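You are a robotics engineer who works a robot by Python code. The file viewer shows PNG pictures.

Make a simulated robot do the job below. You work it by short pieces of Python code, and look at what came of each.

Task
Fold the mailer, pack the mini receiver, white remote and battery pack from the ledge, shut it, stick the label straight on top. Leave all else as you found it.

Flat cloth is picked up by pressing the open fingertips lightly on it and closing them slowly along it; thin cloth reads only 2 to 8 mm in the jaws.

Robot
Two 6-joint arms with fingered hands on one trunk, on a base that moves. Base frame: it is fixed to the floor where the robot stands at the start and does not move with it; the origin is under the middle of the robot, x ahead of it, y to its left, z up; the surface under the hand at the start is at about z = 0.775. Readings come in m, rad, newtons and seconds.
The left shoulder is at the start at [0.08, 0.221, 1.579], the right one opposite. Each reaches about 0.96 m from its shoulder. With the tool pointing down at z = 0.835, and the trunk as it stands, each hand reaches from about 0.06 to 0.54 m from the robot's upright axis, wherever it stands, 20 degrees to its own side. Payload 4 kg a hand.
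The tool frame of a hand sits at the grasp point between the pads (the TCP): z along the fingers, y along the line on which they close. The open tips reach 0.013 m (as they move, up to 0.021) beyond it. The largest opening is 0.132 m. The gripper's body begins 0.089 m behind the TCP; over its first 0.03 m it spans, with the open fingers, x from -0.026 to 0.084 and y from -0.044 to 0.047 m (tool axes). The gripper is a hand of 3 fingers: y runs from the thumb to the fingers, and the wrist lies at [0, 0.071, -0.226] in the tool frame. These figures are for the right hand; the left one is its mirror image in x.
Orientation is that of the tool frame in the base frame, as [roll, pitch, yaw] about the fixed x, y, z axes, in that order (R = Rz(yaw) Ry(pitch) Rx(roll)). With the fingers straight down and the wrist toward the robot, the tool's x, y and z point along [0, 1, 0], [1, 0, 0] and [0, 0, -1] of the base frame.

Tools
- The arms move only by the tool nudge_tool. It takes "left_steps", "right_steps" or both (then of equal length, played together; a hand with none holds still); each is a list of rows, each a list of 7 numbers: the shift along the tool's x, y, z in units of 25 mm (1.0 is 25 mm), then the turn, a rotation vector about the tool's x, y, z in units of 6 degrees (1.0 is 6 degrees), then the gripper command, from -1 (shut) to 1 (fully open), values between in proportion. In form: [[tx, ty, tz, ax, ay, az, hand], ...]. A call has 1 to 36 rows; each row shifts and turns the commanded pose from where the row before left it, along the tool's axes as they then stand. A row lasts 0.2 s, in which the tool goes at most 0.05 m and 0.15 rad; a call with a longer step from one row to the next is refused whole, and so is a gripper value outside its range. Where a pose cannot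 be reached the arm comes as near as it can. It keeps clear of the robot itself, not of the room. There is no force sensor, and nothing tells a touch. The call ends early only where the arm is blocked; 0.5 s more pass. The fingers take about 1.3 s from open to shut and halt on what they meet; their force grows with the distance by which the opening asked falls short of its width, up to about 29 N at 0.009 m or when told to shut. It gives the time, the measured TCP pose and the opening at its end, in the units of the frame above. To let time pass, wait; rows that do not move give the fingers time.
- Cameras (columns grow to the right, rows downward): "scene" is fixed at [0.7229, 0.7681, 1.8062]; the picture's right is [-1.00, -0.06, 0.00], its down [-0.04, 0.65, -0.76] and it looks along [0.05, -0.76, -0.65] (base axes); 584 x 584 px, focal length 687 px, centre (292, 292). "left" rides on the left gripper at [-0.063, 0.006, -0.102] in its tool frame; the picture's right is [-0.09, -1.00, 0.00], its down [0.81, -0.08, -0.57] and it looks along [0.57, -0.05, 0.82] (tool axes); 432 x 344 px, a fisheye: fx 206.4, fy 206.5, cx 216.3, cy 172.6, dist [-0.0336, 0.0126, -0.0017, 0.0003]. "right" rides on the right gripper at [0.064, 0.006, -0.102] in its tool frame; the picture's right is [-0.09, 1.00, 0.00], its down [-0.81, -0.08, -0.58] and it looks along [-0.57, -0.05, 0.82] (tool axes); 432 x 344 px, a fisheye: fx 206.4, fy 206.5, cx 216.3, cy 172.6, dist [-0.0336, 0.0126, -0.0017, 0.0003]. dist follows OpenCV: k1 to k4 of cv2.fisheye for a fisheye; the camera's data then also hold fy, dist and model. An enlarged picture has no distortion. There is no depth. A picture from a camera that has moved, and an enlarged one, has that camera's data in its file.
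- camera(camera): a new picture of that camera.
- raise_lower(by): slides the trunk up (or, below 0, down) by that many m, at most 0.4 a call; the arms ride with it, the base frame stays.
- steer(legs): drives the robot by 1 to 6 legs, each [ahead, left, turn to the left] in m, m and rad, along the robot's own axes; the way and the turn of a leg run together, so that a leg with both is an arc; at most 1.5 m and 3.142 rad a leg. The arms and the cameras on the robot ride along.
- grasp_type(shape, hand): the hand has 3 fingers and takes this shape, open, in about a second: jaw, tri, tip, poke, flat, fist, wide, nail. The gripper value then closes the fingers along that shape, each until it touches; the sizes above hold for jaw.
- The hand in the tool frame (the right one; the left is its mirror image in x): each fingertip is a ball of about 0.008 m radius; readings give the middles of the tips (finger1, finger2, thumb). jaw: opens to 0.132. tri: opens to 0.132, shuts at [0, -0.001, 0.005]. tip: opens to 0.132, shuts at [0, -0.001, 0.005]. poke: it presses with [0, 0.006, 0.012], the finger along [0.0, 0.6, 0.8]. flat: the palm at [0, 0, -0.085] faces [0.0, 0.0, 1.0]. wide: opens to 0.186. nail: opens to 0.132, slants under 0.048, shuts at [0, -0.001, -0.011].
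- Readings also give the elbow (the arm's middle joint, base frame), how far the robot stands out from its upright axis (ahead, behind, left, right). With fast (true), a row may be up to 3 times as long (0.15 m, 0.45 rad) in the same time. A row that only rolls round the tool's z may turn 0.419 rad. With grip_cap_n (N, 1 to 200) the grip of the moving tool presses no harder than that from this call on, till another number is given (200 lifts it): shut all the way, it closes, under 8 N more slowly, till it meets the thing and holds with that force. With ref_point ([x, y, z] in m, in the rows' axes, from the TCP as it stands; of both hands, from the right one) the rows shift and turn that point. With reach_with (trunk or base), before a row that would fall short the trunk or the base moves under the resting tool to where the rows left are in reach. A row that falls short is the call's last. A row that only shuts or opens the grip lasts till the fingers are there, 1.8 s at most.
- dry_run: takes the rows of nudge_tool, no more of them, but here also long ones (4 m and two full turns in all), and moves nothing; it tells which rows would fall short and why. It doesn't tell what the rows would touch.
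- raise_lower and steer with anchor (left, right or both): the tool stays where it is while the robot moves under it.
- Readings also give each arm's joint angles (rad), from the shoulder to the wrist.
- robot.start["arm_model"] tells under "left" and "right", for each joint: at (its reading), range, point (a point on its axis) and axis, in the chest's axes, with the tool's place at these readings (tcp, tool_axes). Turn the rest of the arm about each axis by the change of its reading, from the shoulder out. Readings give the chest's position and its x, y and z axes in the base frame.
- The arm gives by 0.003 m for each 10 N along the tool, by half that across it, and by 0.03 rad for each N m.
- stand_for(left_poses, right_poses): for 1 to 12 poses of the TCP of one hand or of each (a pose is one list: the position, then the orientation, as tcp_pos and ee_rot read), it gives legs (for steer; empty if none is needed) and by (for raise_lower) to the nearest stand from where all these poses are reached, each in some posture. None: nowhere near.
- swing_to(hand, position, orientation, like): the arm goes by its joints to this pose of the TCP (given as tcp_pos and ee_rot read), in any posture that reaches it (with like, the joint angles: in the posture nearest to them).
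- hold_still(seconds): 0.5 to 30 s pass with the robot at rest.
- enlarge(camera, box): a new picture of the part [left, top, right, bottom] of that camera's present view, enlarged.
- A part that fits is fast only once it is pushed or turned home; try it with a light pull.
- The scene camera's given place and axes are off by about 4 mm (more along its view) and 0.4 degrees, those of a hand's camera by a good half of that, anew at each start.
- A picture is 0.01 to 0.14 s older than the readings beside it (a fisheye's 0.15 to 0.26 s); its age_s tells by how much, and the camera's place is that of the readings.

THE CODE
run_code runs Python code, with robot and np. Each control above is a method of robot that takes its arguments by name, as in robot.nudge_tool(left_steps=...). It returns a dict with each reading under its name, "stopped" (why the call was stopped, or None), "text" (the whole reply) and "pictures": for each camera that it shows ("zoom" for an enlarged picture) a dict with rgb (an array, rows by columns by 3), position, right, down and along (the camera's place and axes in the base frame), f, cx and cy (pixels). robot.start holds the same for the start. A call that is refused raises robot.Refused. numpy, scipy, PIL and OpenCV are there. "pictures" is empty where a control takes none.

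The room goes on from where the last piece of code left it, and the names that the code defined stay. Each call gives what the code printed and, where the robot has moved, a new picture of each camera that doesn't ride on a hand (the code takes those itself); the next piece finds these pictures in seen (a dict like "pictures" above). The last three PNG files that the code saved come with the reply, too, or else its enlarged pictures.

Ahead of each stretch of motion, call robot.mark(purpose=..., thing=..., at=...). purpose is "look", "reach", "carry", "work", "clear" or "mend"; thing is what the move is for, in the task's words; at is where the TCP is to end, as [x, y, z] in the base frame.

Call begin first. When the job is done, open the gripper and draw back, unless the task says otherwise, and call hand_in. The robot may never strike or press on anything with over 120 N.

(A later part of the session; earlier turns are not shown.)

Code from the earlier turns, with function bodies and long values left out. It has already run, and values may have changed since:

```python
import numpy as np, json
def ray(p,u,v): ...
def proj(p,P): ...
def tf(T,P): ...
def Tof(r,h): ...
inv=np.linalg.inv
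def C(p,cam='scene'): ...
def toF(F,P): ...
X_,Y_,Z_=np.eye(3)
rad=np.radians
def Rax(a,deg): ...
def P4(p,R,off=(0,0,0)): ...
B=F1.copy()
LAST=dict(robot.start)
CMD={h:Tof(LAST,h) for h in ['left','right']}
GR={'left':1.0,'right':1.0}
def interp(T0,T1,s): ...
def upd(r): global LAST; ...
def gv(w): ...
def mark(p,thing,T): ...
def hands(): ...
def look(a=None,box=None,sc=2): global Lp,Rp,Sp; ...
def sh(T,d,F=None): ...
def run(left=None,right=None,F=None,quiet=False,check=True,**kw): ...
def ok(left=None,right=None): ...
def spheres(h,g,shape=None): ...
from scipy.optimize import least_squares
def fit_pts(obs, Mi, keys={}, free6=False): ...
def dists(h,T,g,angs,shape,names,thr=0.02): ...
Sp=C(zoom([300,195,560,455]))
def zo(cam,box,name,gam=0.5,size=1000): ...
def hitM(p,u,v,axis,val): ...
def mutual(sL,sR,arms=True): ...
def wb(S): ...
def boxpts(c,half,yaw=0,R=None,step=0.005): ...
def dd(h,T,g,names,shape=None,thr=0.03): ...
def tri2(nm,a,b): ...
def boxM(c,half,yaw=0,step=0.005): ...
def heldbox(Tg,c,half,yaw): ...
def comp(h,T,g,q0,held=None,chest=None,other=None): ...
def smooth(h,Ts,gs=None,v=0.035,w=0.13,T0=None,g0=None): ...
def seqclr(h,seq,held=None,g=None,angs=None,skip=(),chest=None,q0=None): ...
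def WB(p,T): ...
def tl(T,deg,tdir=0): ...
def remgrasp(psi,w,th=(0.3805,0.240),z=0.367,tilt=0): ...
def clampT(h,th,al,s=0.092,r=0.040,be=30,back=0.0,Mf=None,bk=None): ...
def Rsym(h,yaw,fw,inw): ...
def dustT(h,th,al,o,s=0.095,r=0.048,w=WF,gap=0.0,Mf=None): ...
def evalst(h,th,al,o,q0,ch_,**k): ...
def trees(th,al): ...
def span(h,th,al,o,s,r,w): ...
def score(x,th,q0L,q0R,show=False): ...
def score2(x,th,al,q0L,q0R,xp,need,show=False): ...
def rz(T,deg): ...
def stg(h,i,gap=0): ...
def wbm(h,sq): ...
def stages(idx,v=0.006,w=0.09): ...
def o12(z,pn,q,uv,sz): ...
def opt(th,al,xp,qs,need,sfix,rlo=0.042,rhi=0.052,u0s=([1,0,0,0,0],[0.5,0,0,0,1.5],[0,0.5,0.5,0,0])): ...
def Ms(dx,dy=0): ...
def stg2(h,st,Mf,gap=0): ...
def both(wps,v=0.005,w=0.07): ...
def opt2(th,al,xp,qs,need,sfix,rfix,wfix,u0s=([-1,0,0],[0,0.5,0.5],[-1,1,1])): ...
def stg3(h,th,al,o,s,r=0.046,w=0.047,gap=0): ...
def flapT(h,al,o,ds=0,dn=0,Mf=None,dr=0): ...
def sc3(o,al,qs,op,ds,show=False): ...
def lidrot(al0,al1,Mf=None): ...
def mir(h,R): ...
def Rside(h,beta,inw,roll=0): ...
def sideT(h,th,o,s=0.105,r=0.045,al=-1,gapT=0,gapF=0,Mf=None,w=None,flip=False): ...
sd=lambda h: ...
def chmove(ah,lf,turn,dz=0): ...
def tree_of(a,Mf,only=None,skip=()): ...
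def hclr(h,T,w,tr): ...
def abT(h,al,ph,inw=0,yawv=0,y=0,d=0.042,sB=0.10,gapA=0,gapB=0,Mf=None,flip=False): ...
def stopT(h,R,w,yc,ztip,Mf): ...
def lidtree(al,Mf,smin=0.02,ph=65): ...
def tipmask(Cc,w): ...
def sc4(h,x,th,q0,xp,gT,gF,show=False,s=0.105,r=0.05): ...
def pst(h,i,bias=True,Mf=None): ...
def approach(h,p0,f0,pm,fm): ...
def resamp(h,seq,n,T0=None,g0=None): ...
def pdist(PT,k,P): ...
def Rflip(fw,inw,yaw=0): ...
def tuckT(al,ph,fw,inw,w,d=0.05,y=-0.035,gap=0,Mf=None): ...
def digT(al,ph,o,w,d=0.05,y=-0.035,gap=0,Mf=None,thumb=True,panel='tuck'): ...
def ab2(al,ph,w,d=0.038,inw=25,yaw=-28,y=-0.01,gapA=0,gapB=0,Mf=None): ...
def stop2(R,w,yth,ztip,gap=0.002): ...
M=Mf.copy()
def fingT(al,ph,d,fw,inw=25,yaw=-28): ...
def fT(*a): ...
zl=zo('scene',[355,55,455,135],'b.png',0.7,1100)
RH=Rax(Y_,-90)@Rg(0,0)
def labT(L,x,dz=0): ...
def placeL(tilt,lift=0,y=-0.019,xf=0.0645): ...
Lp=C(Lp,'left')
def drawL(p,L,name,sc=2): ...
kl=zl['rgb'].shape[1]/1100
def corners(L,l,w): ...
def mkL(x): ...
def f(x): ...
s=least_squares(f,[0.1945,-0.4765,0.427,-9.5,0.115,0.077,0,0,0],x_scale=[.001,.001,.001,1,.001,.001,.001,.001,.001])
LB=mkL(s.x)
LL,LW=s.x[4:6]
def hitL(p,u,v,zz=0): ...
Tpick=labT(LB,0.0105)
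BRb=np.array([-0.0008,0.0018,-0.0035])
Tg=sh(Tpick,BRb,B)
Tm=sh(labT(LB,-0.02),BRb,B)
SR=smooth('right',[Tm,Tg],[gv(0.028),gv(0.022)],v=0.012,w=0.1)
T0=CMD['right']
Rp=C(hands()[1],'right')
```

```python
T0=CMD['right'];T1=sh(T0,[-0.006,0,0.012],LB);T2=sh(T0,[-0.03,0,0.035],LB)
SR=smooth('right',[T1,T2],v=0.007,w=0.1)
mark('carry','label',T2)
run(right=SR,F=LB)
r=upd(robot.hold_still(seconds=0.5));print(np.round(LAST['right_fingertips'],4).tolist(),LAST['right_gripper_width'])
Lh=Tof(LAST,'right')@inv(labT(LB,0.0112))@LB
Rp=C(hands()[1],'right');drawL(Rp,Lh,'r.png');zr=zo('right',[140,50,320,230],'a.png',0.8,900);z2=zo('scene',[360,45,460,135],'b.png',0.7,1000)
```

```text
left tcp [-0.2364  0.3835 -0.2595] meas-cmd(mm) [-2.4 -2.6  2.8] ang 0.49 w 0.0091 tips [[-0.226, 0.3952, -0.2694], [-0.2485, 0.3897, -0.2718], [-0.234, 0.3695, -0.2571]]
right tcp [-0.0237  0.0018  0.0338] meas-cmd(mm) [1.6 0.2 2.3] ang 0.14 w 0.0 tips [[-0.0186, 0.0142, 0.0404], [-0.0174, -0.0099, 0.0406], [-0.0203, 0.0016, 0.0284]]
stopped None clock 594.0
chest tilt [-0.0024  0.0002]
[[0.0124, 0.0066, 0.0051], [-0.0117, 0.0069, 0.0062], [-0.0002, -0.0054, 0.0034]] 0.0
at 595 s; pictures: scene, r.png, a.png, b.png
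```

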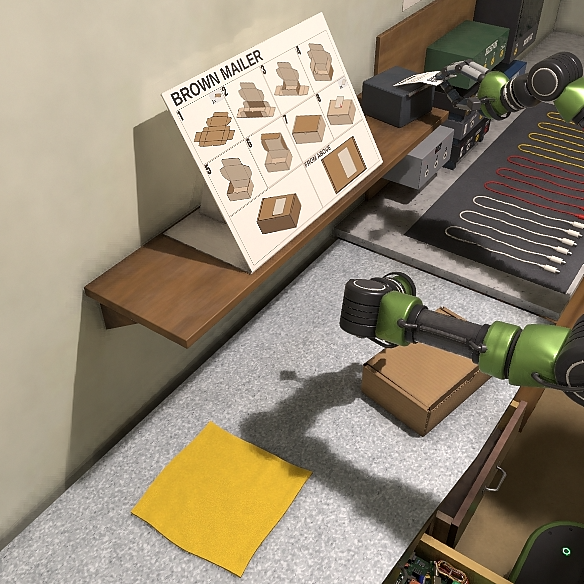

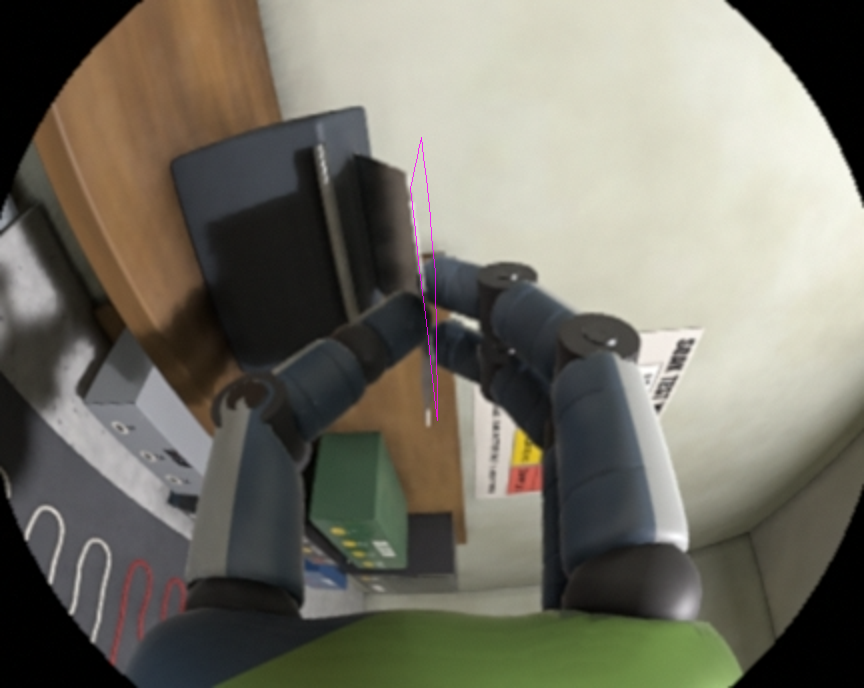

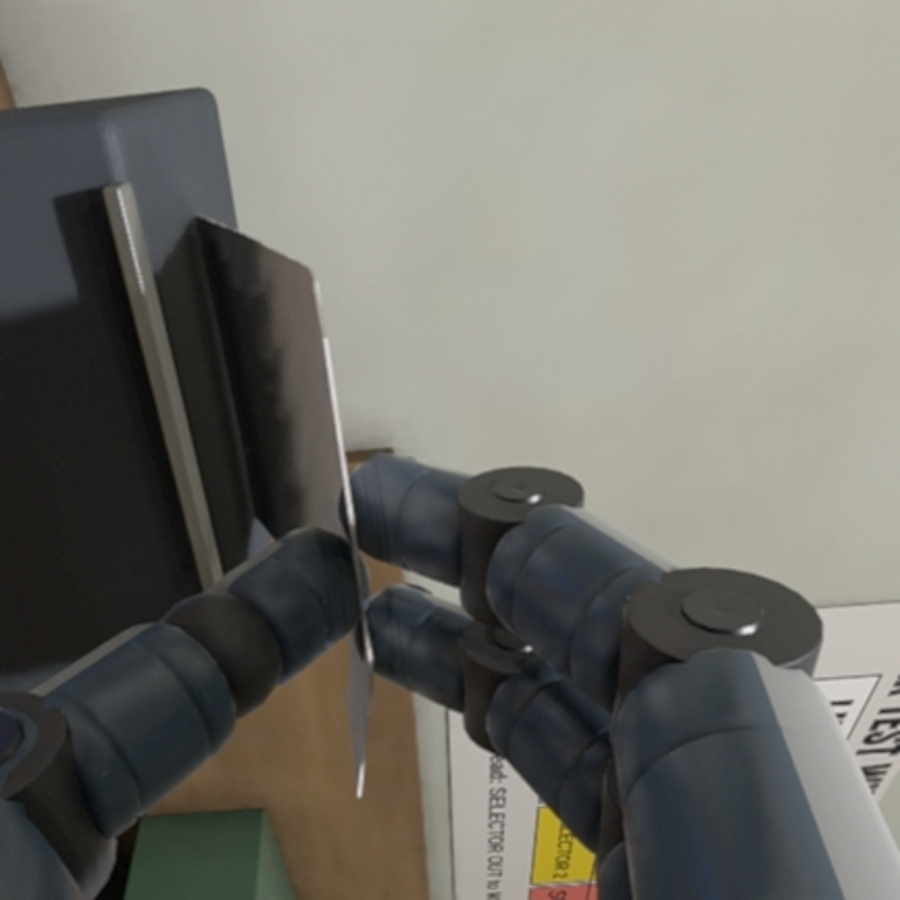

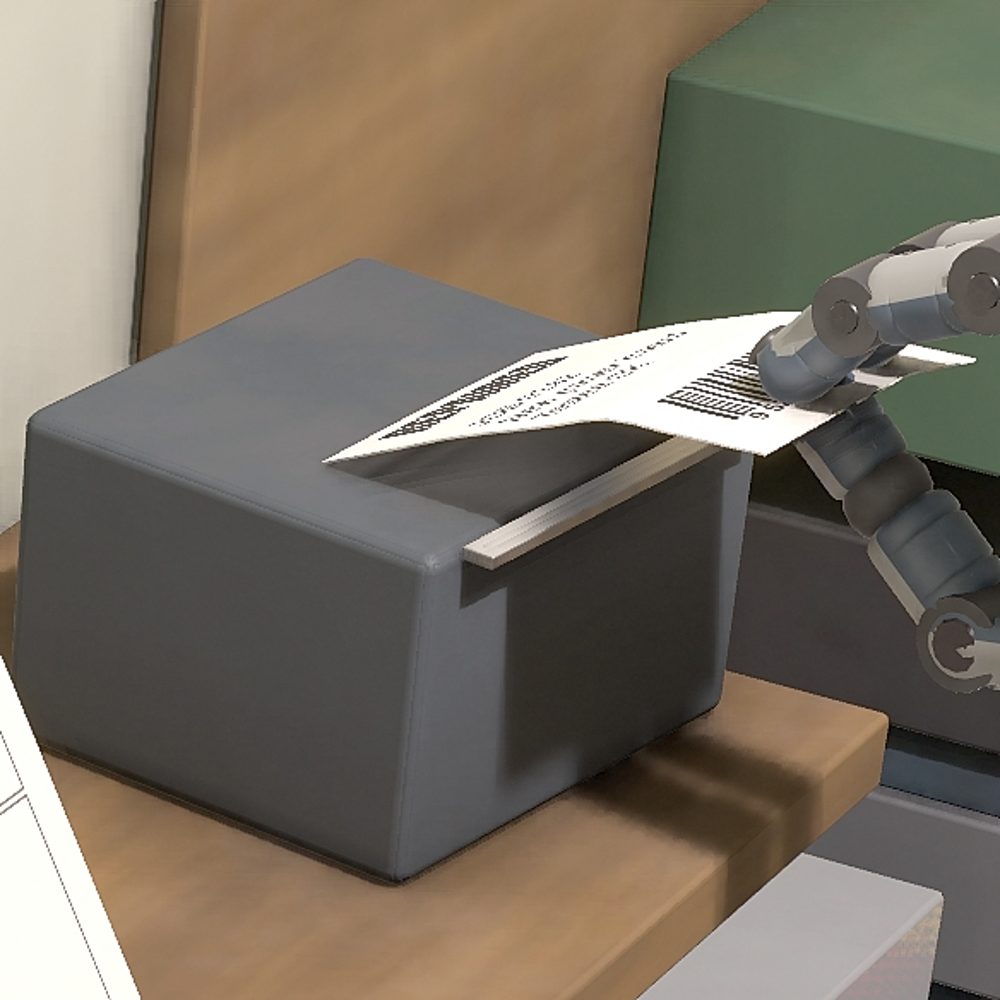

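```python
def handT(x,z,pitch,y=-0.019,yaw=0): return M@P4([x,y,z],Rax(np.array([0,0,1.]),yaw)@Rax(Y_,pitch)@RH)@P4([0,0,-0.005],np.eye(3))
Th=handT(-0.03,0.185,8);T0=CMD['right']
W1=sh(T0,[-0.05,0,0.018],LB);W2=sh(T0,[-0.14,0.02,0.01],LB);W3=interp(T0,Th,0.6);W3[:3,3]=tf(M,[-0.04,-0.16,0.31]);W4=sh(Th,[-0.003,-0.02,0.03],M)
SR=smooth('right',[W1,W2,W3,W4,Th],v=0.022,w=0.1)
hp=np.array([[x,-dz,z_] for x in (-0.038,0,0.038) for z_,dz in ((0.033,0),(0.07,0.015),(0.10,0.035),(0.06,0.03),(0.075,0.066),(0.11,0))])
Q=seqclr('right',SR,held=(hp,np.full(len(hp),0.002)),skip=('label',));print(Q[::3].round(2));print(ok(right=SR),mutual([(CMD['left'],GR['left'])],[(T,-0.95) for T,g in SR]))
```

```text
right 28 rows; max err 0.0000 margins [0.89 0.62 0.19 2.13 0.73 1.6 ] maxstep 0.10 q_end [-0.98 -0.12  0.    1.51 -0.73 -1.18  1.4 ]
['printer 0', 'printer 11', 'printer 20', 'printer 38', 'printer 58', 'ledge 70', 'ledge 82', 'ledge 91', 'ledge 95', 'ledge 100', 'ledge 107', 'ledge 115', 'ledge 121', 'ledge 127', 'ledge 135', 'ledge 144', 'ledge 153', 'ledge 163', 'spR 164', 'spR 149', 'spR 136', 'spR 122', 'outR 111', 'spR 97', 'spR 86', 'lid 71', 'lid 54', 'lid 35']
[[ 0.2   0.13  0.    1.97  0.02 -1.23 -0.03]
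 [ 0.19 -0.02  0.    2.17  0.01 -1.28 -0.02]
 [ 0.12 -0.2   0.    2.32 -0.04 -1.25  0.04]
 [-0.04 -0.35  0.    2.38 -0.17 -1.2   0.2 ]
 [-0.24 -0.47  0.    2.35 -0.34 -1.12  0.44]
 [-0.48 -0.53  0.    2.27 -0.52 -1.11  0.74]
 [-0.73 -0.53  0.    2.16 -0.66 -1.18  1.04]
 [-0.89 -0.41  0.    1.99 -0.71 -1.25  1.21]
 [-0.95 -0.26  0.    1.78 -0.71 -1.26  1.29]
 [-0.98 -0.12  0.    1.51 -0.73 -1.18  1.4 ]]
['every row is in reach']
True [336, 335, 335, 334, 333, 332, 331, 325, 314, 303, 293, 283, 273, 264, 249, 235, 220, 207, 193, 179, 162, 146, 130, 115, 101, 89, 82, 78]
at 595 s; pictures: scene
```

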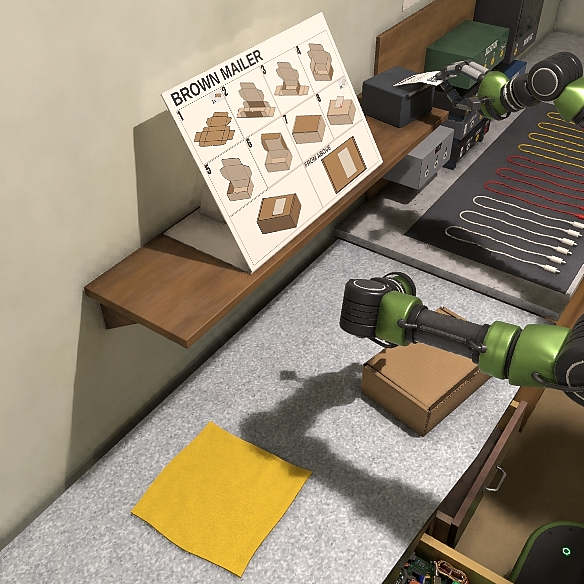

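```python
W2=sh(T0,[-0.12,0.025,0.008],LB);W3[:3,3]=tf(M,[-0.02,-0.16,0.31])
SR=smooth('right',[W1,W2,W3,W4,Th],v=0.02,w=0.1)
Q=seqclr('right',SR[::2],held=(hp,np.full(len(hp),0.002)),skip=('label',));print(ok(right=SR))
mark('carry','label',Th)
run(right=SR,F=M)
r=upd(robot.hold_still(seconds=1.0));print(np.round(LAST['right_fingertips'],4).tolist(),LAST['right_gripper_width'])
look(None,[370,280,520,430])
```

```text
right 15 rows; max err 0.0000 margins [0.9  0.66 0.24 2.14 0.74 1.64] maxstep 0.18 q_end [-0.97 -0.16  0.    1.6  -0.72 -1.22  1.36]
['printer 0', 'printer 15', 'printer 46', 'ledge 65', 'ledge 78', 'ledge 85', 'ledge 100', 'ledge 110', 'ledge 127', 'ledge 144', 'spR 150', 'spR 127', 'outR 105', 'lid 82', 'lid 52']
['every row is in reach']
True
left tcp [0.0475 0.0727 0.1628] meas-cmd(mm) [-2.5 -2.3  2.8] ang 0.49 w 0.0091 tips [[0.0573, 0.0848, 0.1529], [0.0351, 0.0783, 0.1506], [0.0505, 0.0588, 0.1652]]
right tcp [-0.0351 -0.0205  0.1887] meas-cmd(mm) [-0.1 -1.5  3. ] ang 0.12 w 0.0 tips [[-0.0291, -0.008, 0.1945], [-0.028, -0.0321, 0.1947], [-0.0325, -0.0207, 0.1829]]
stopped None clock 601.4
chest tilt [-0.0018 -0.0003]
[[0.0124, 0.0066, 0.0051], [-0.0117, 0.0069, 0.0062], [-0.0002, -0.0054, 0.0034]] 0.0
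at 602 s; pictures: scene, s.png, l.png, r.png
```

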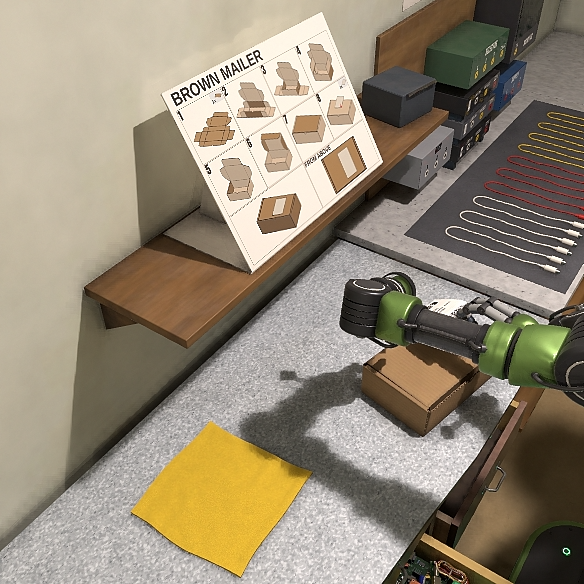

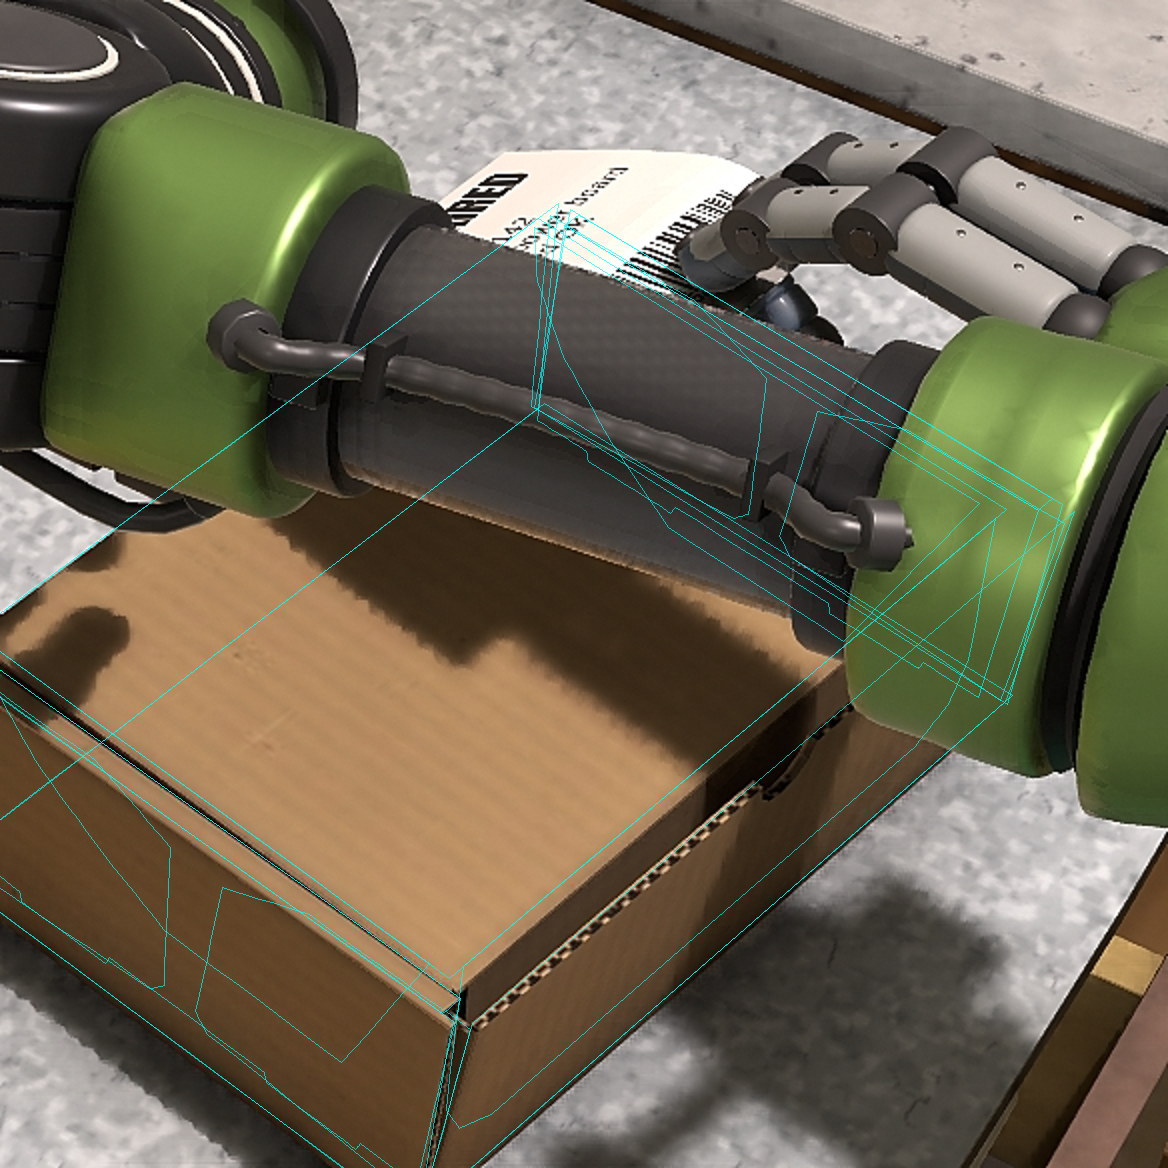

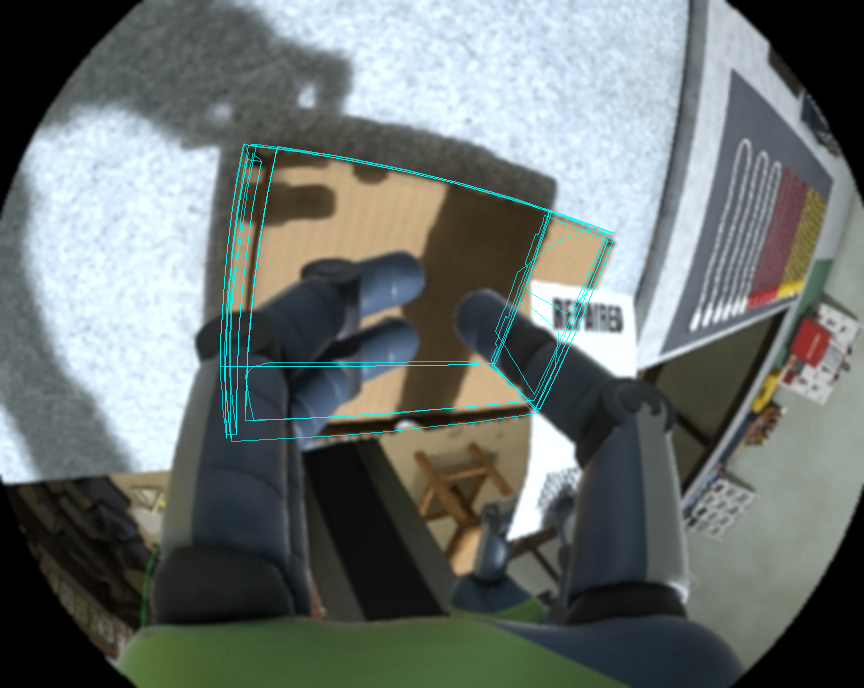

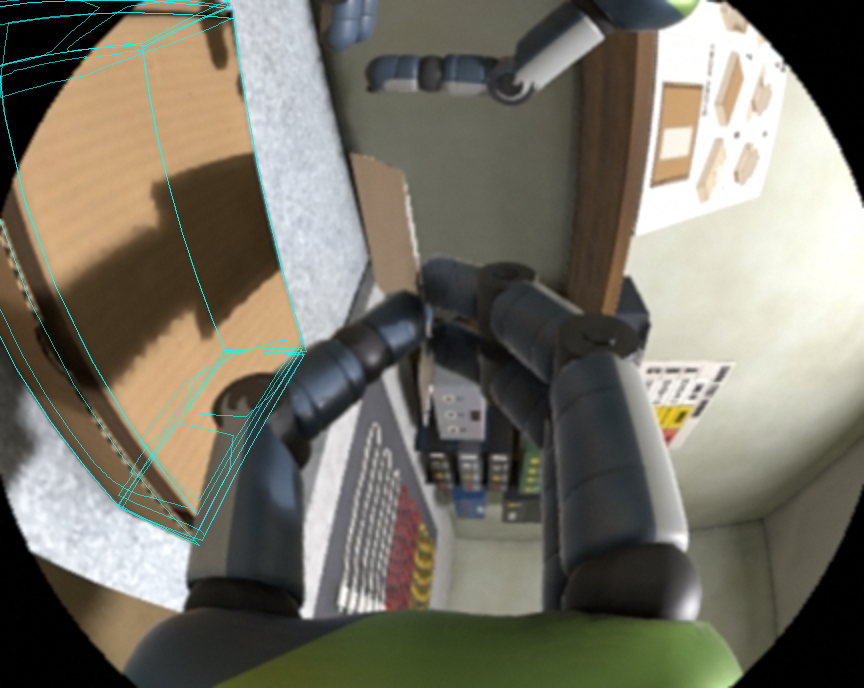

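```python
zL=zo('left',[230,125,350,285],'a.png',1.0,800);zR=zo('right',[140,55,270,235],'b.png',0.8,800);zS=zo('scene',[415,285,480,325],'c.png',1.0,1100)
print(zL['rgb'].shape,zR['rgb'].shape,zS['rgb'].shape)
```

```text
(432, 432, 3) (432, 432, 3) (584, 584, 3)
at 602 s; pictures: a.png, b.png, c.png
```

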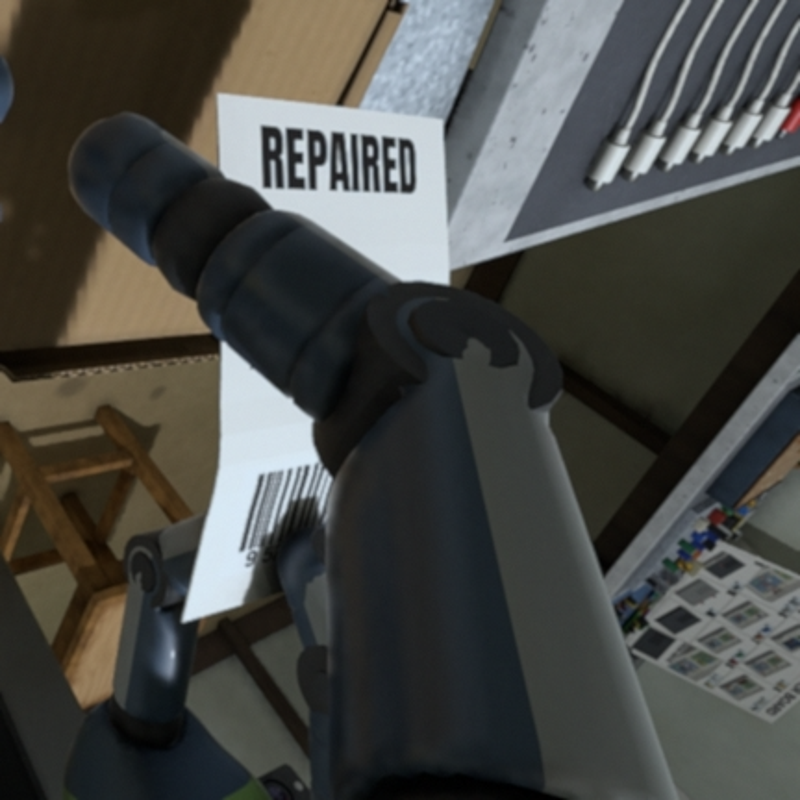

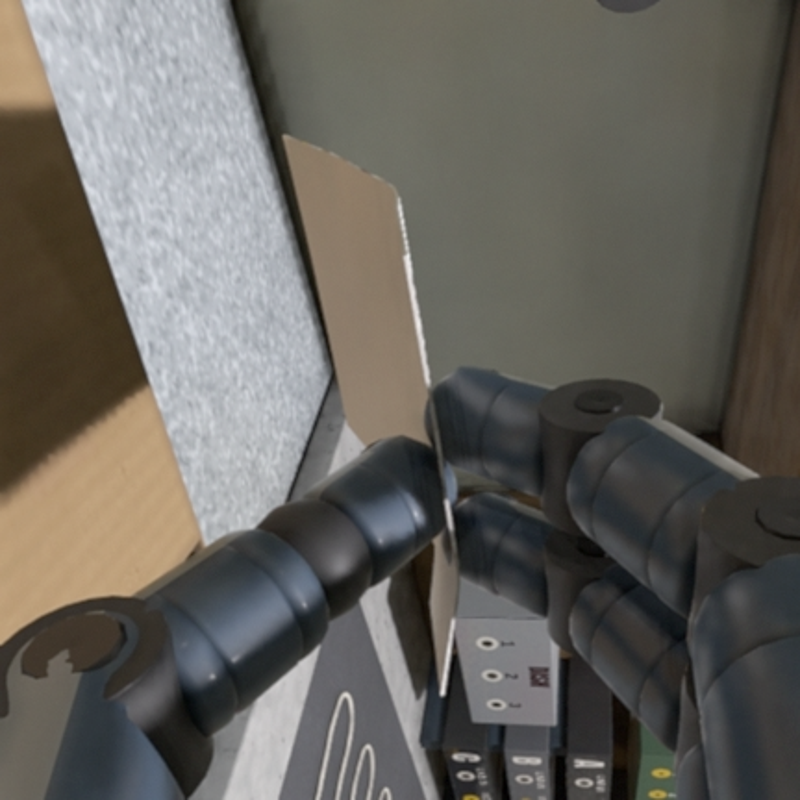

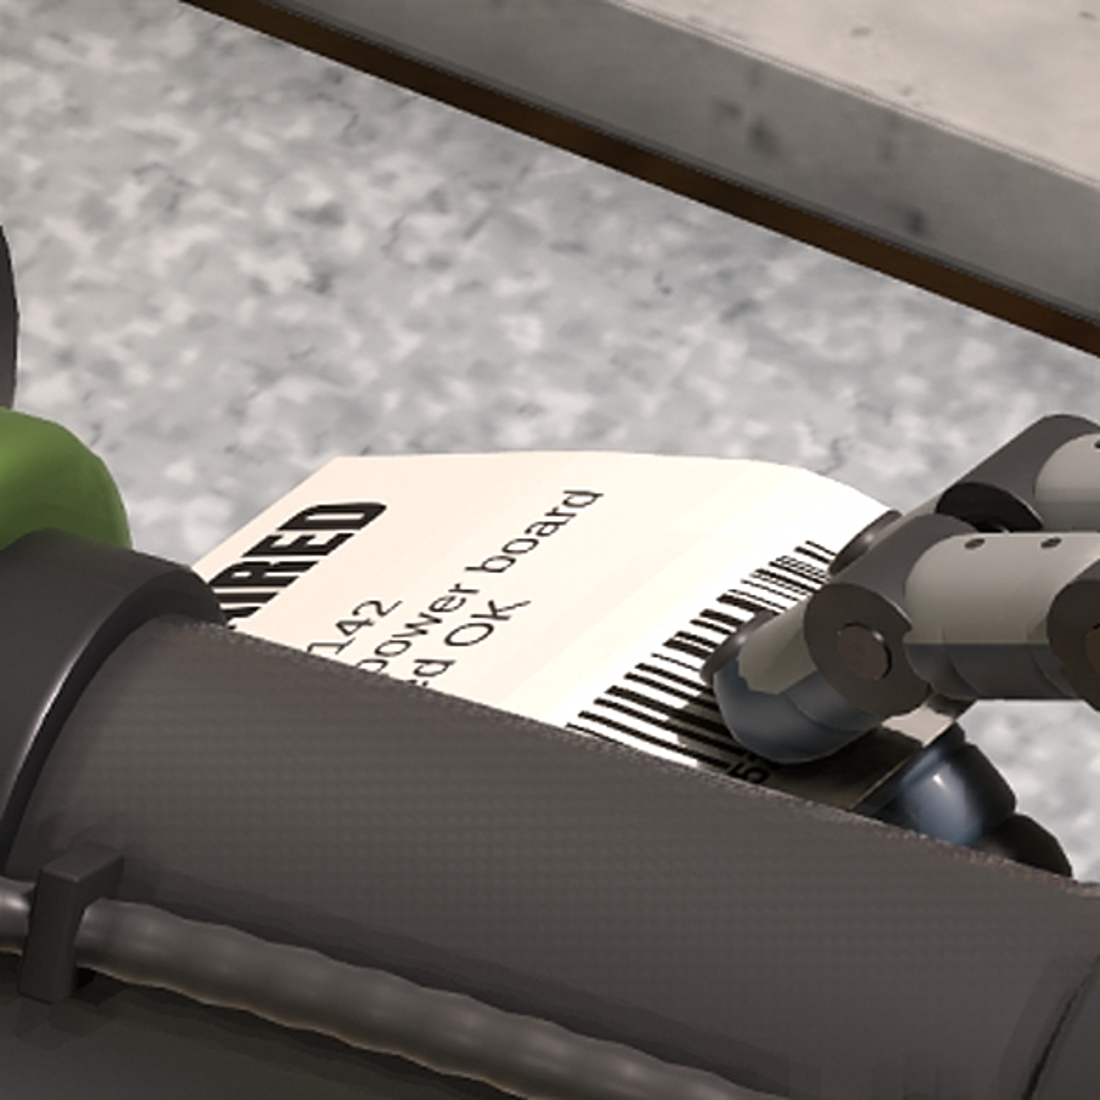

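```python
def labpts(x):
    L=M@P4(x[:3],Rax(np.array([0,0,1.]),x[3])@Rax(Y_,x[4])@Rax(X_,x[5]));l=LL/3;a1=rad(x[6]);a2=rad(x[6]+x[7])
    c=np.array([[0,0],[l,0],[l+l*np.cos(a1),-l*np.sin(a1)],[l+l*np.cos(a1)+l*np.cos(a2),-l*np.sin(a1)-l*np.sin(a2)]])
    return {s_+str(i):tf(L,[c[i,0],sg*LW/2,c[i,1]]) for i in range(4) for s_,sg in (('l',1),('r',-1))}
ob=[(zL,800,'l3',(218,93)),(zL,800,'r3',(443,120)),(zL,800,'l0',(182,622)),(zL,800,'l1',(219,455)),(zR,800,'l3',(283,134)),(zR,800,'l1',(396,190)),(zR,800,'r0',(442,696)),(zR,800,'l0',(407,257)),(zS,1100,'r3',(333,458)),(zS,1100,'r2',(560,451)),(zS,1100,'r1',(770,462))]
def f(x):
    P=labpts(x);o=[]
    for p,sz,k,uv in ob:
        d=x[8:11] if p is zL else x[11:14] if p is zS else 0
        o+=list((proj(p,P[k]+d)*sz/p['rgb'].shape[1]-np.array(uv))/(3 if sz==800 else 8))
    return np.r_[o,x[8:14]/0.002]
s=least_squares(f,np.r_[-0.04,-0.02,0.19,0,8,0,22,7,np.zeros(6)],x_scale=np.r_[[.001]*3,[1]*5,[.001]*6],loss='soft_l1');print(s.x.round(4),f(s.x).round(1));XL=s.x.copy()
for k,v in labpts(XL).items(): print(k,toF(M,v))
obs=[(Sp,'front',(-0.1495,0.1215),(472/2,1028/2)),(Lp,'back',(0.1495,0.1215),(247/2,146/2)),(Lp,'back',(0.1495,-0.118),(613/2,237/2)),(Lp,'front',(-0.1495,-0.118),(538/2,410/2)),(Rp,'back',(0.1495,-0.118),(304/2,349/2)),(Rp,'front',(-0.1495,-0.118),(198/2,536/2))]
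Mf,af=fit_pts(obs,M,{});print(np.round(inv(M)@Mf,4))
```

```text
[-0.0418 -0.0222  0.1893  0.2452 13.4641  1.0943 15.4203  4.8552 -0.0035  0.0042  0.0004  0.003  -0.0008  0.0002] [-0.1 -0.5 -5.6 -1.   0.3 -0.3  0.9  3.5  0.9  0.4 -0.4 -0.1  2.9  0.4 -0.9 -0.4 -2.5  0.1  0.3 -0.3  7.7  0.4 -1.8  2.1  0.2  1.5 -0.4  0.1]
l0 [-0.0418  0.0156  0.19  ]
r0 [-0.0418 -0.0601  0.1886]
l1 [-0.0043  0.0158  0.1811]
r1 [-0.0043 -0.06    0.1796]
l2 [0.0294 0.0161 0.1625]
r2 [ 0.0293 -0.0596  0.1611]
l3 [0.0613 0.0165 0.1411]
r3 [ 0.0613 -0.0592  0.1397]
res [[-0.2, -0.6], [0.8, 2.7], [-1.3, -2.3], [-1.4, 0.7], [-0.0, -2.2], [-0.2, 0.4]] (array([-0.0316, -0.1243,  0.002 ]), np.float64(-11.63)) [0. 0. 0.] {}
[[ 0.9999 -0.0136  0.     -0.0003]
 [ 0.0136  0.9999  0.      0.0019]
 [ 0.      0.      1.      0.    ]
 [ 0.      0.      0.      1.    ]]
at 602 s; pictures: none, as the robot has not moved
```

```python
BRm=np.array([0.0001,0.0015,-0.003])
def lay(x,z,pitch,y=-0.017,yaw=0.3): return sh(handT(x,z,pitch,y,yaw),BRm,M)
T1=lay(-0.0235,0.139,15)
print(list(dists('right',handT(-0.0235,0.139,15),gv(0.001),None,None,['lid','front'],0.05).items())[:2],list(dists('right',handT(-0.0305,0.115,25),gv(0.001),None,None,['lid','front'],0.05).items())[:2],list(dists('right',handT(-0.0327,0.103,33),gv(0.001),None,None,['lid','front'],0.05).items())[:3],list(dists('right',handT(-0.0327,0.103,33),gv(0.012),None,None,['lid','front'],0.05).items())[:3])
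SR=smooth('right',[T1],v=0.009,w=0.06);print(len(SR),ok(right=SR))
mark('carry','label',T1)
run(right=SR,F=M)
robot.hold_still(seconds=0.7)
zL=zo('left',[170,70,330,230],'a.png',1.0,1000);zR=zo('right',[90,40,260,210],'b.png',0.8,900);zS=zo('scene',[385,300,485,400],'c.png',0.9,1000)
```

```text
[('t1-front', 24), ('t2-front', 26)] [('t1-front', 11), ('t2-front', 13)] [('t2-front', 9), ('t1-front', 10), ('t2-lid', 13)] [('t2-front', 6), ('t2-lid', 9), ('nail-lid', 10)]
['every row is in reach']
6 True
left tcp [0.0479 0.0727 0.163 ] meas-cmd(mm) [-2.1 -2.3  3. ] ang 0.49 w 0.0091 tips [[0.0577, 0.0848, 0.1531], [0.0354, 0.0784, 0.1508], [0.0508, 0.0588, 0.1654]]
right tcp [-0.0293 -0.0171  0.1392] meas-cmd(mm) [-1.1 -1.5  1.9] ang 0.18 w 0.0 tips [[-0.0227, -0.0046, 0.1442], [-0.0215, -0.0287, 0.1443], [-0.0275, -0.0173, 0.1331]]
stopped None clock 604.1
chest tilt [-0.002  -0.0005]
at 605 s; pictures: scene, a.png, b.png, c.png
```

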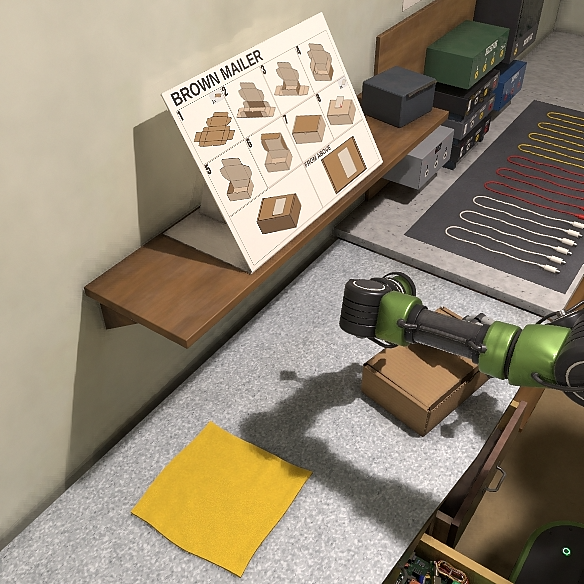

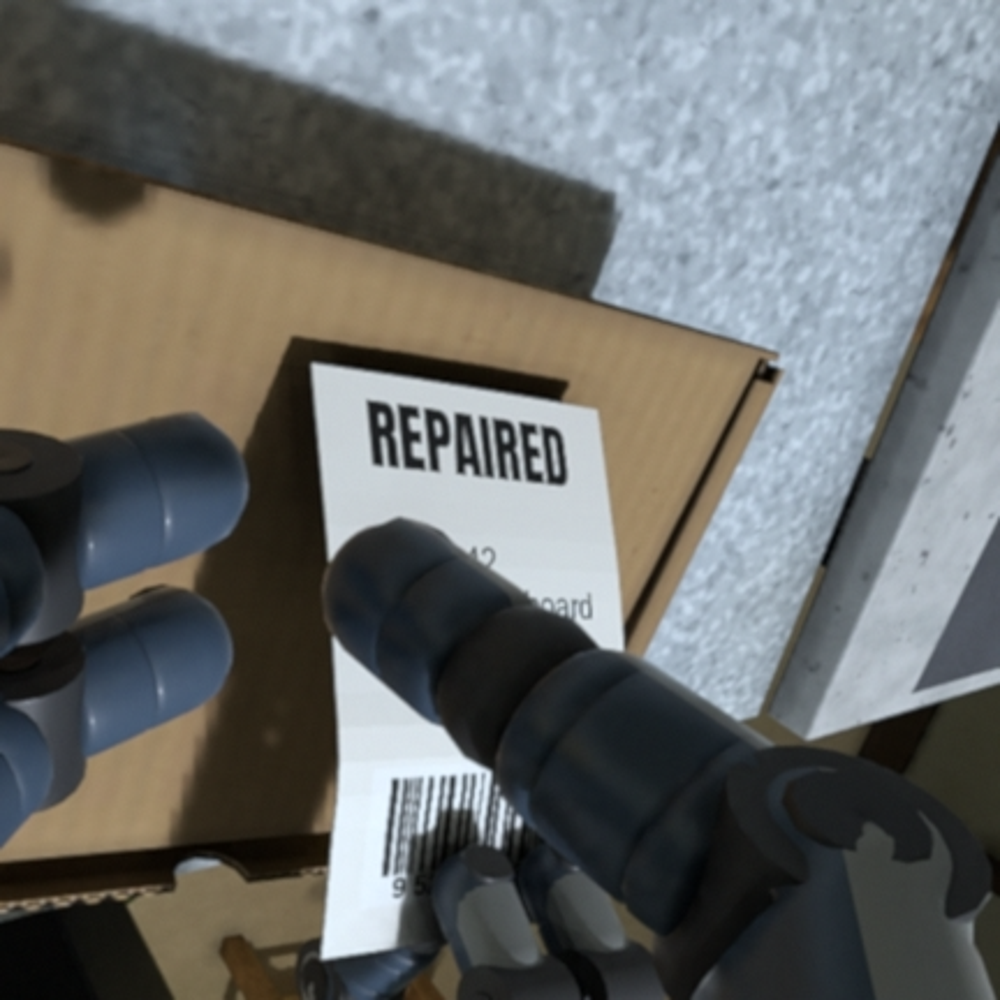

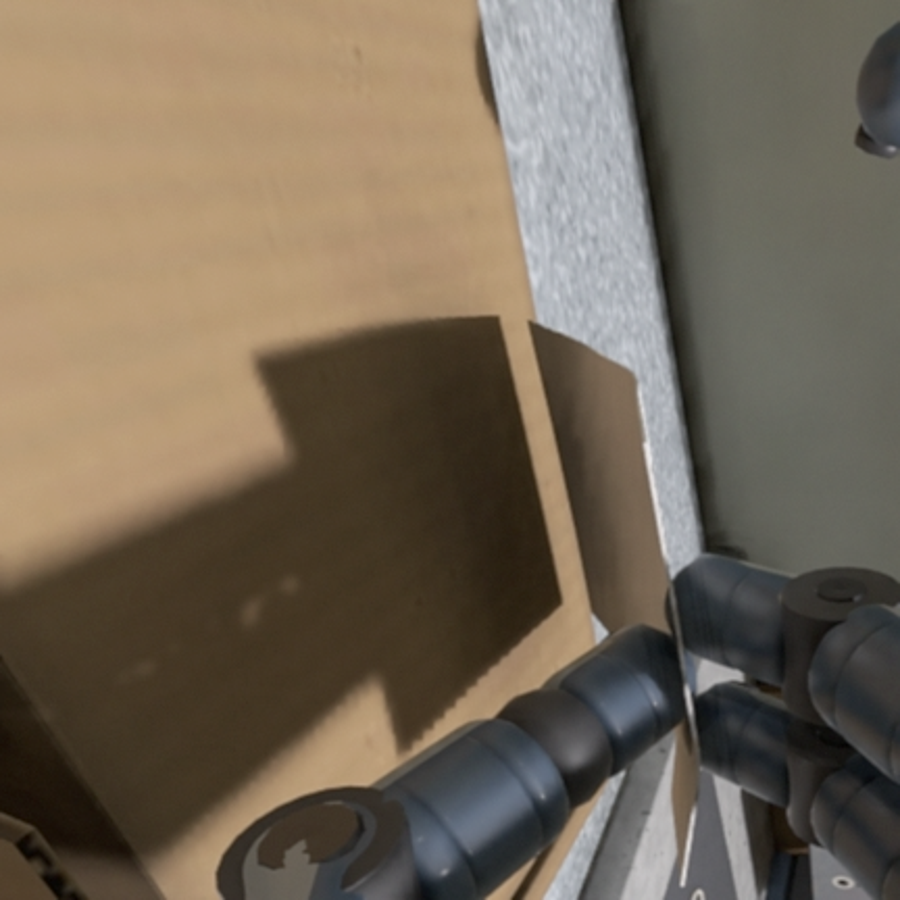

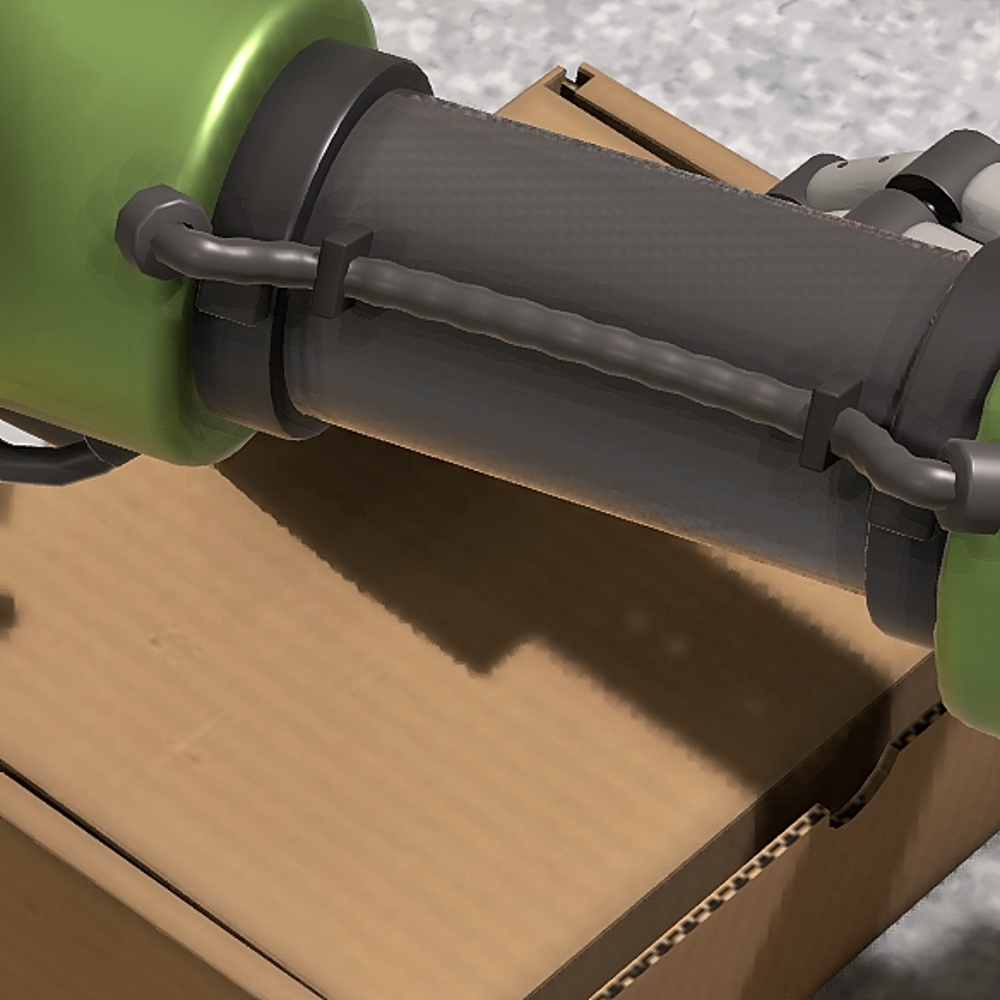

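```python
def hp_(p,sz,uv,zz): k=p['rgb'].shape[1]/sz;return hitM(p,uv[0]*k,uv[1]*k,2,zz)
def yawof(a,b): return round(float(np.degrees(np.arctan2(b[0]-a[0],a[1]-b[1]))),2)
def tri_(obs):
    A=np.zeros((3,3));b=np.zeros(3)
    for p,sz,uv in obs:
        k=p['rgb'].shape[1]/sz;d=np.asarray(ray(p,uv[0]*k,uv[1]*k));d=d/np.linalg.norm(d);Pm=np.eye(3)-np.outer(d,d);A+=Pm;b+=Pm@p['position']
    return toF(M,np.linalg.solve(A,b))
a=tri_([(zL,1000,(312,363)),(zR,900,(528,321))]);b=tri_([(zL,1000,(597,410)),(zR,900,(594,615))]);print('far edge',a,b,yawof(a,b))
for nm,p,sz,u1,u2,zz in (('L back',zL,1000,(0,143),(778,355),0.0745),('L shadow',zL,1000,(295,337),(570,380),0.0745),('L label',zL,1000,(312,363),(597,410),0.084),('L front crease',zL,1000,(0,862),(328,834),0.0725),('R back',zR,900,(477,0),(594,640),0.0745),('R shadow',zR,900,(498,316),(560,603),0.0745),('R label',zR,900,(528,321),(594,615),0.084),('S front',zS,1000,(525,1000),(935,650),0.0725)):
    a=hp_(p,sz,u1,zz);b=hp_(p,sz,u2,zz);print(nm,a,b,yawof(a,b))
```

```text
far edge [0.0565 0.0218 0.0821] [ 0.0586 -0.0534  0.0846] 1.53
L back [0.0793 0.0847 0.0745] [ 0.0789 -0.1191  0.0745] -0.11
L shadow [0.0593 0.0229 0.0745] [ 0.0621 -0.0521  0.0745] 2.14
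L label [0.0569 0.0235 0.084 ] [ 0.0584 -0.054   0.084 ] 1.11
L front crease [-0.0696  0.0594  0.0725] [-0.0704 -0.033   0.0725] -0.5
R back [0.0762 0.0788 0.0745] [ 0.0762 -0.0717  0.0745] 0.0
R shadow [0.0575 0.0228 0.0745] [ 0.0591 -0.0504  0.0745] 1.25
R label [0.0531 0.022  0.084 ] [ 0.0598 -0.0541  0.084 ] 5.03
S front [-0.0722  0.0908  0.0725] [-0.0716 -0.0362  0.0725] 0.27
at 605 s; pictures: none, as the robot has not moved
```

```python
BRm=np.array([0.001,0.0015,-0.002])
Ts=[lay(-0.020,0.133,15,yaw=-0.9),lay(-0.029,0.116,25,yaw=-0.9),lay(-0.0315,0.104,33,yaw=-0.9)]
SR=smooth('right',Ts,v=0.005,w=0.04);print(len(SR),ok(right=SR),mutual([(CMD['left'],GR['left'])],[(T,-0.95) for T,g in SR]))
mark('carry','label',Ts[-1])
run(right=SR,F=M)
robot.hold_still(seconds=0.7)
zL=zo('left',[170,70,330,230],'a.png',1.0,1000);zR=zo('right',[110,50,280,220],'b.png',0.8,900);zS=zo('scene',[385,300,485,400],'c.png',0.9,1000)
```

```text
['every row is in reach']
10 True [76, 76, 78, 81, 83, 82, 82, 82, 82, 82]
left tcp [0.0478 0.0726 0.163 ] meas-cmd(mm) [-2.2 -2.4  3. ] ang 0.49 w 0.0091 tips [[0.0577, 0.0847, 0.1531], [0.0354, 0.0783, 0.1508], [0.0508, 0.0587, 0.1654]]
right tcp [-0.0348 -0.0162  0.1072] meas-cmd(mm) [-0.1 -0.8  2.5] ang 0.24 w 0.0 tips [[-0.0275, -0.004, 0.1096], [-0.026, -0.028, 0.1096], [-0.0349, -0.0164, 0.1008]]
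stopped None clock 607.3
chest tilt [-0.0021 -0.0004]
at 608 s; pictures: scene, a.png, b.png, c.png
```

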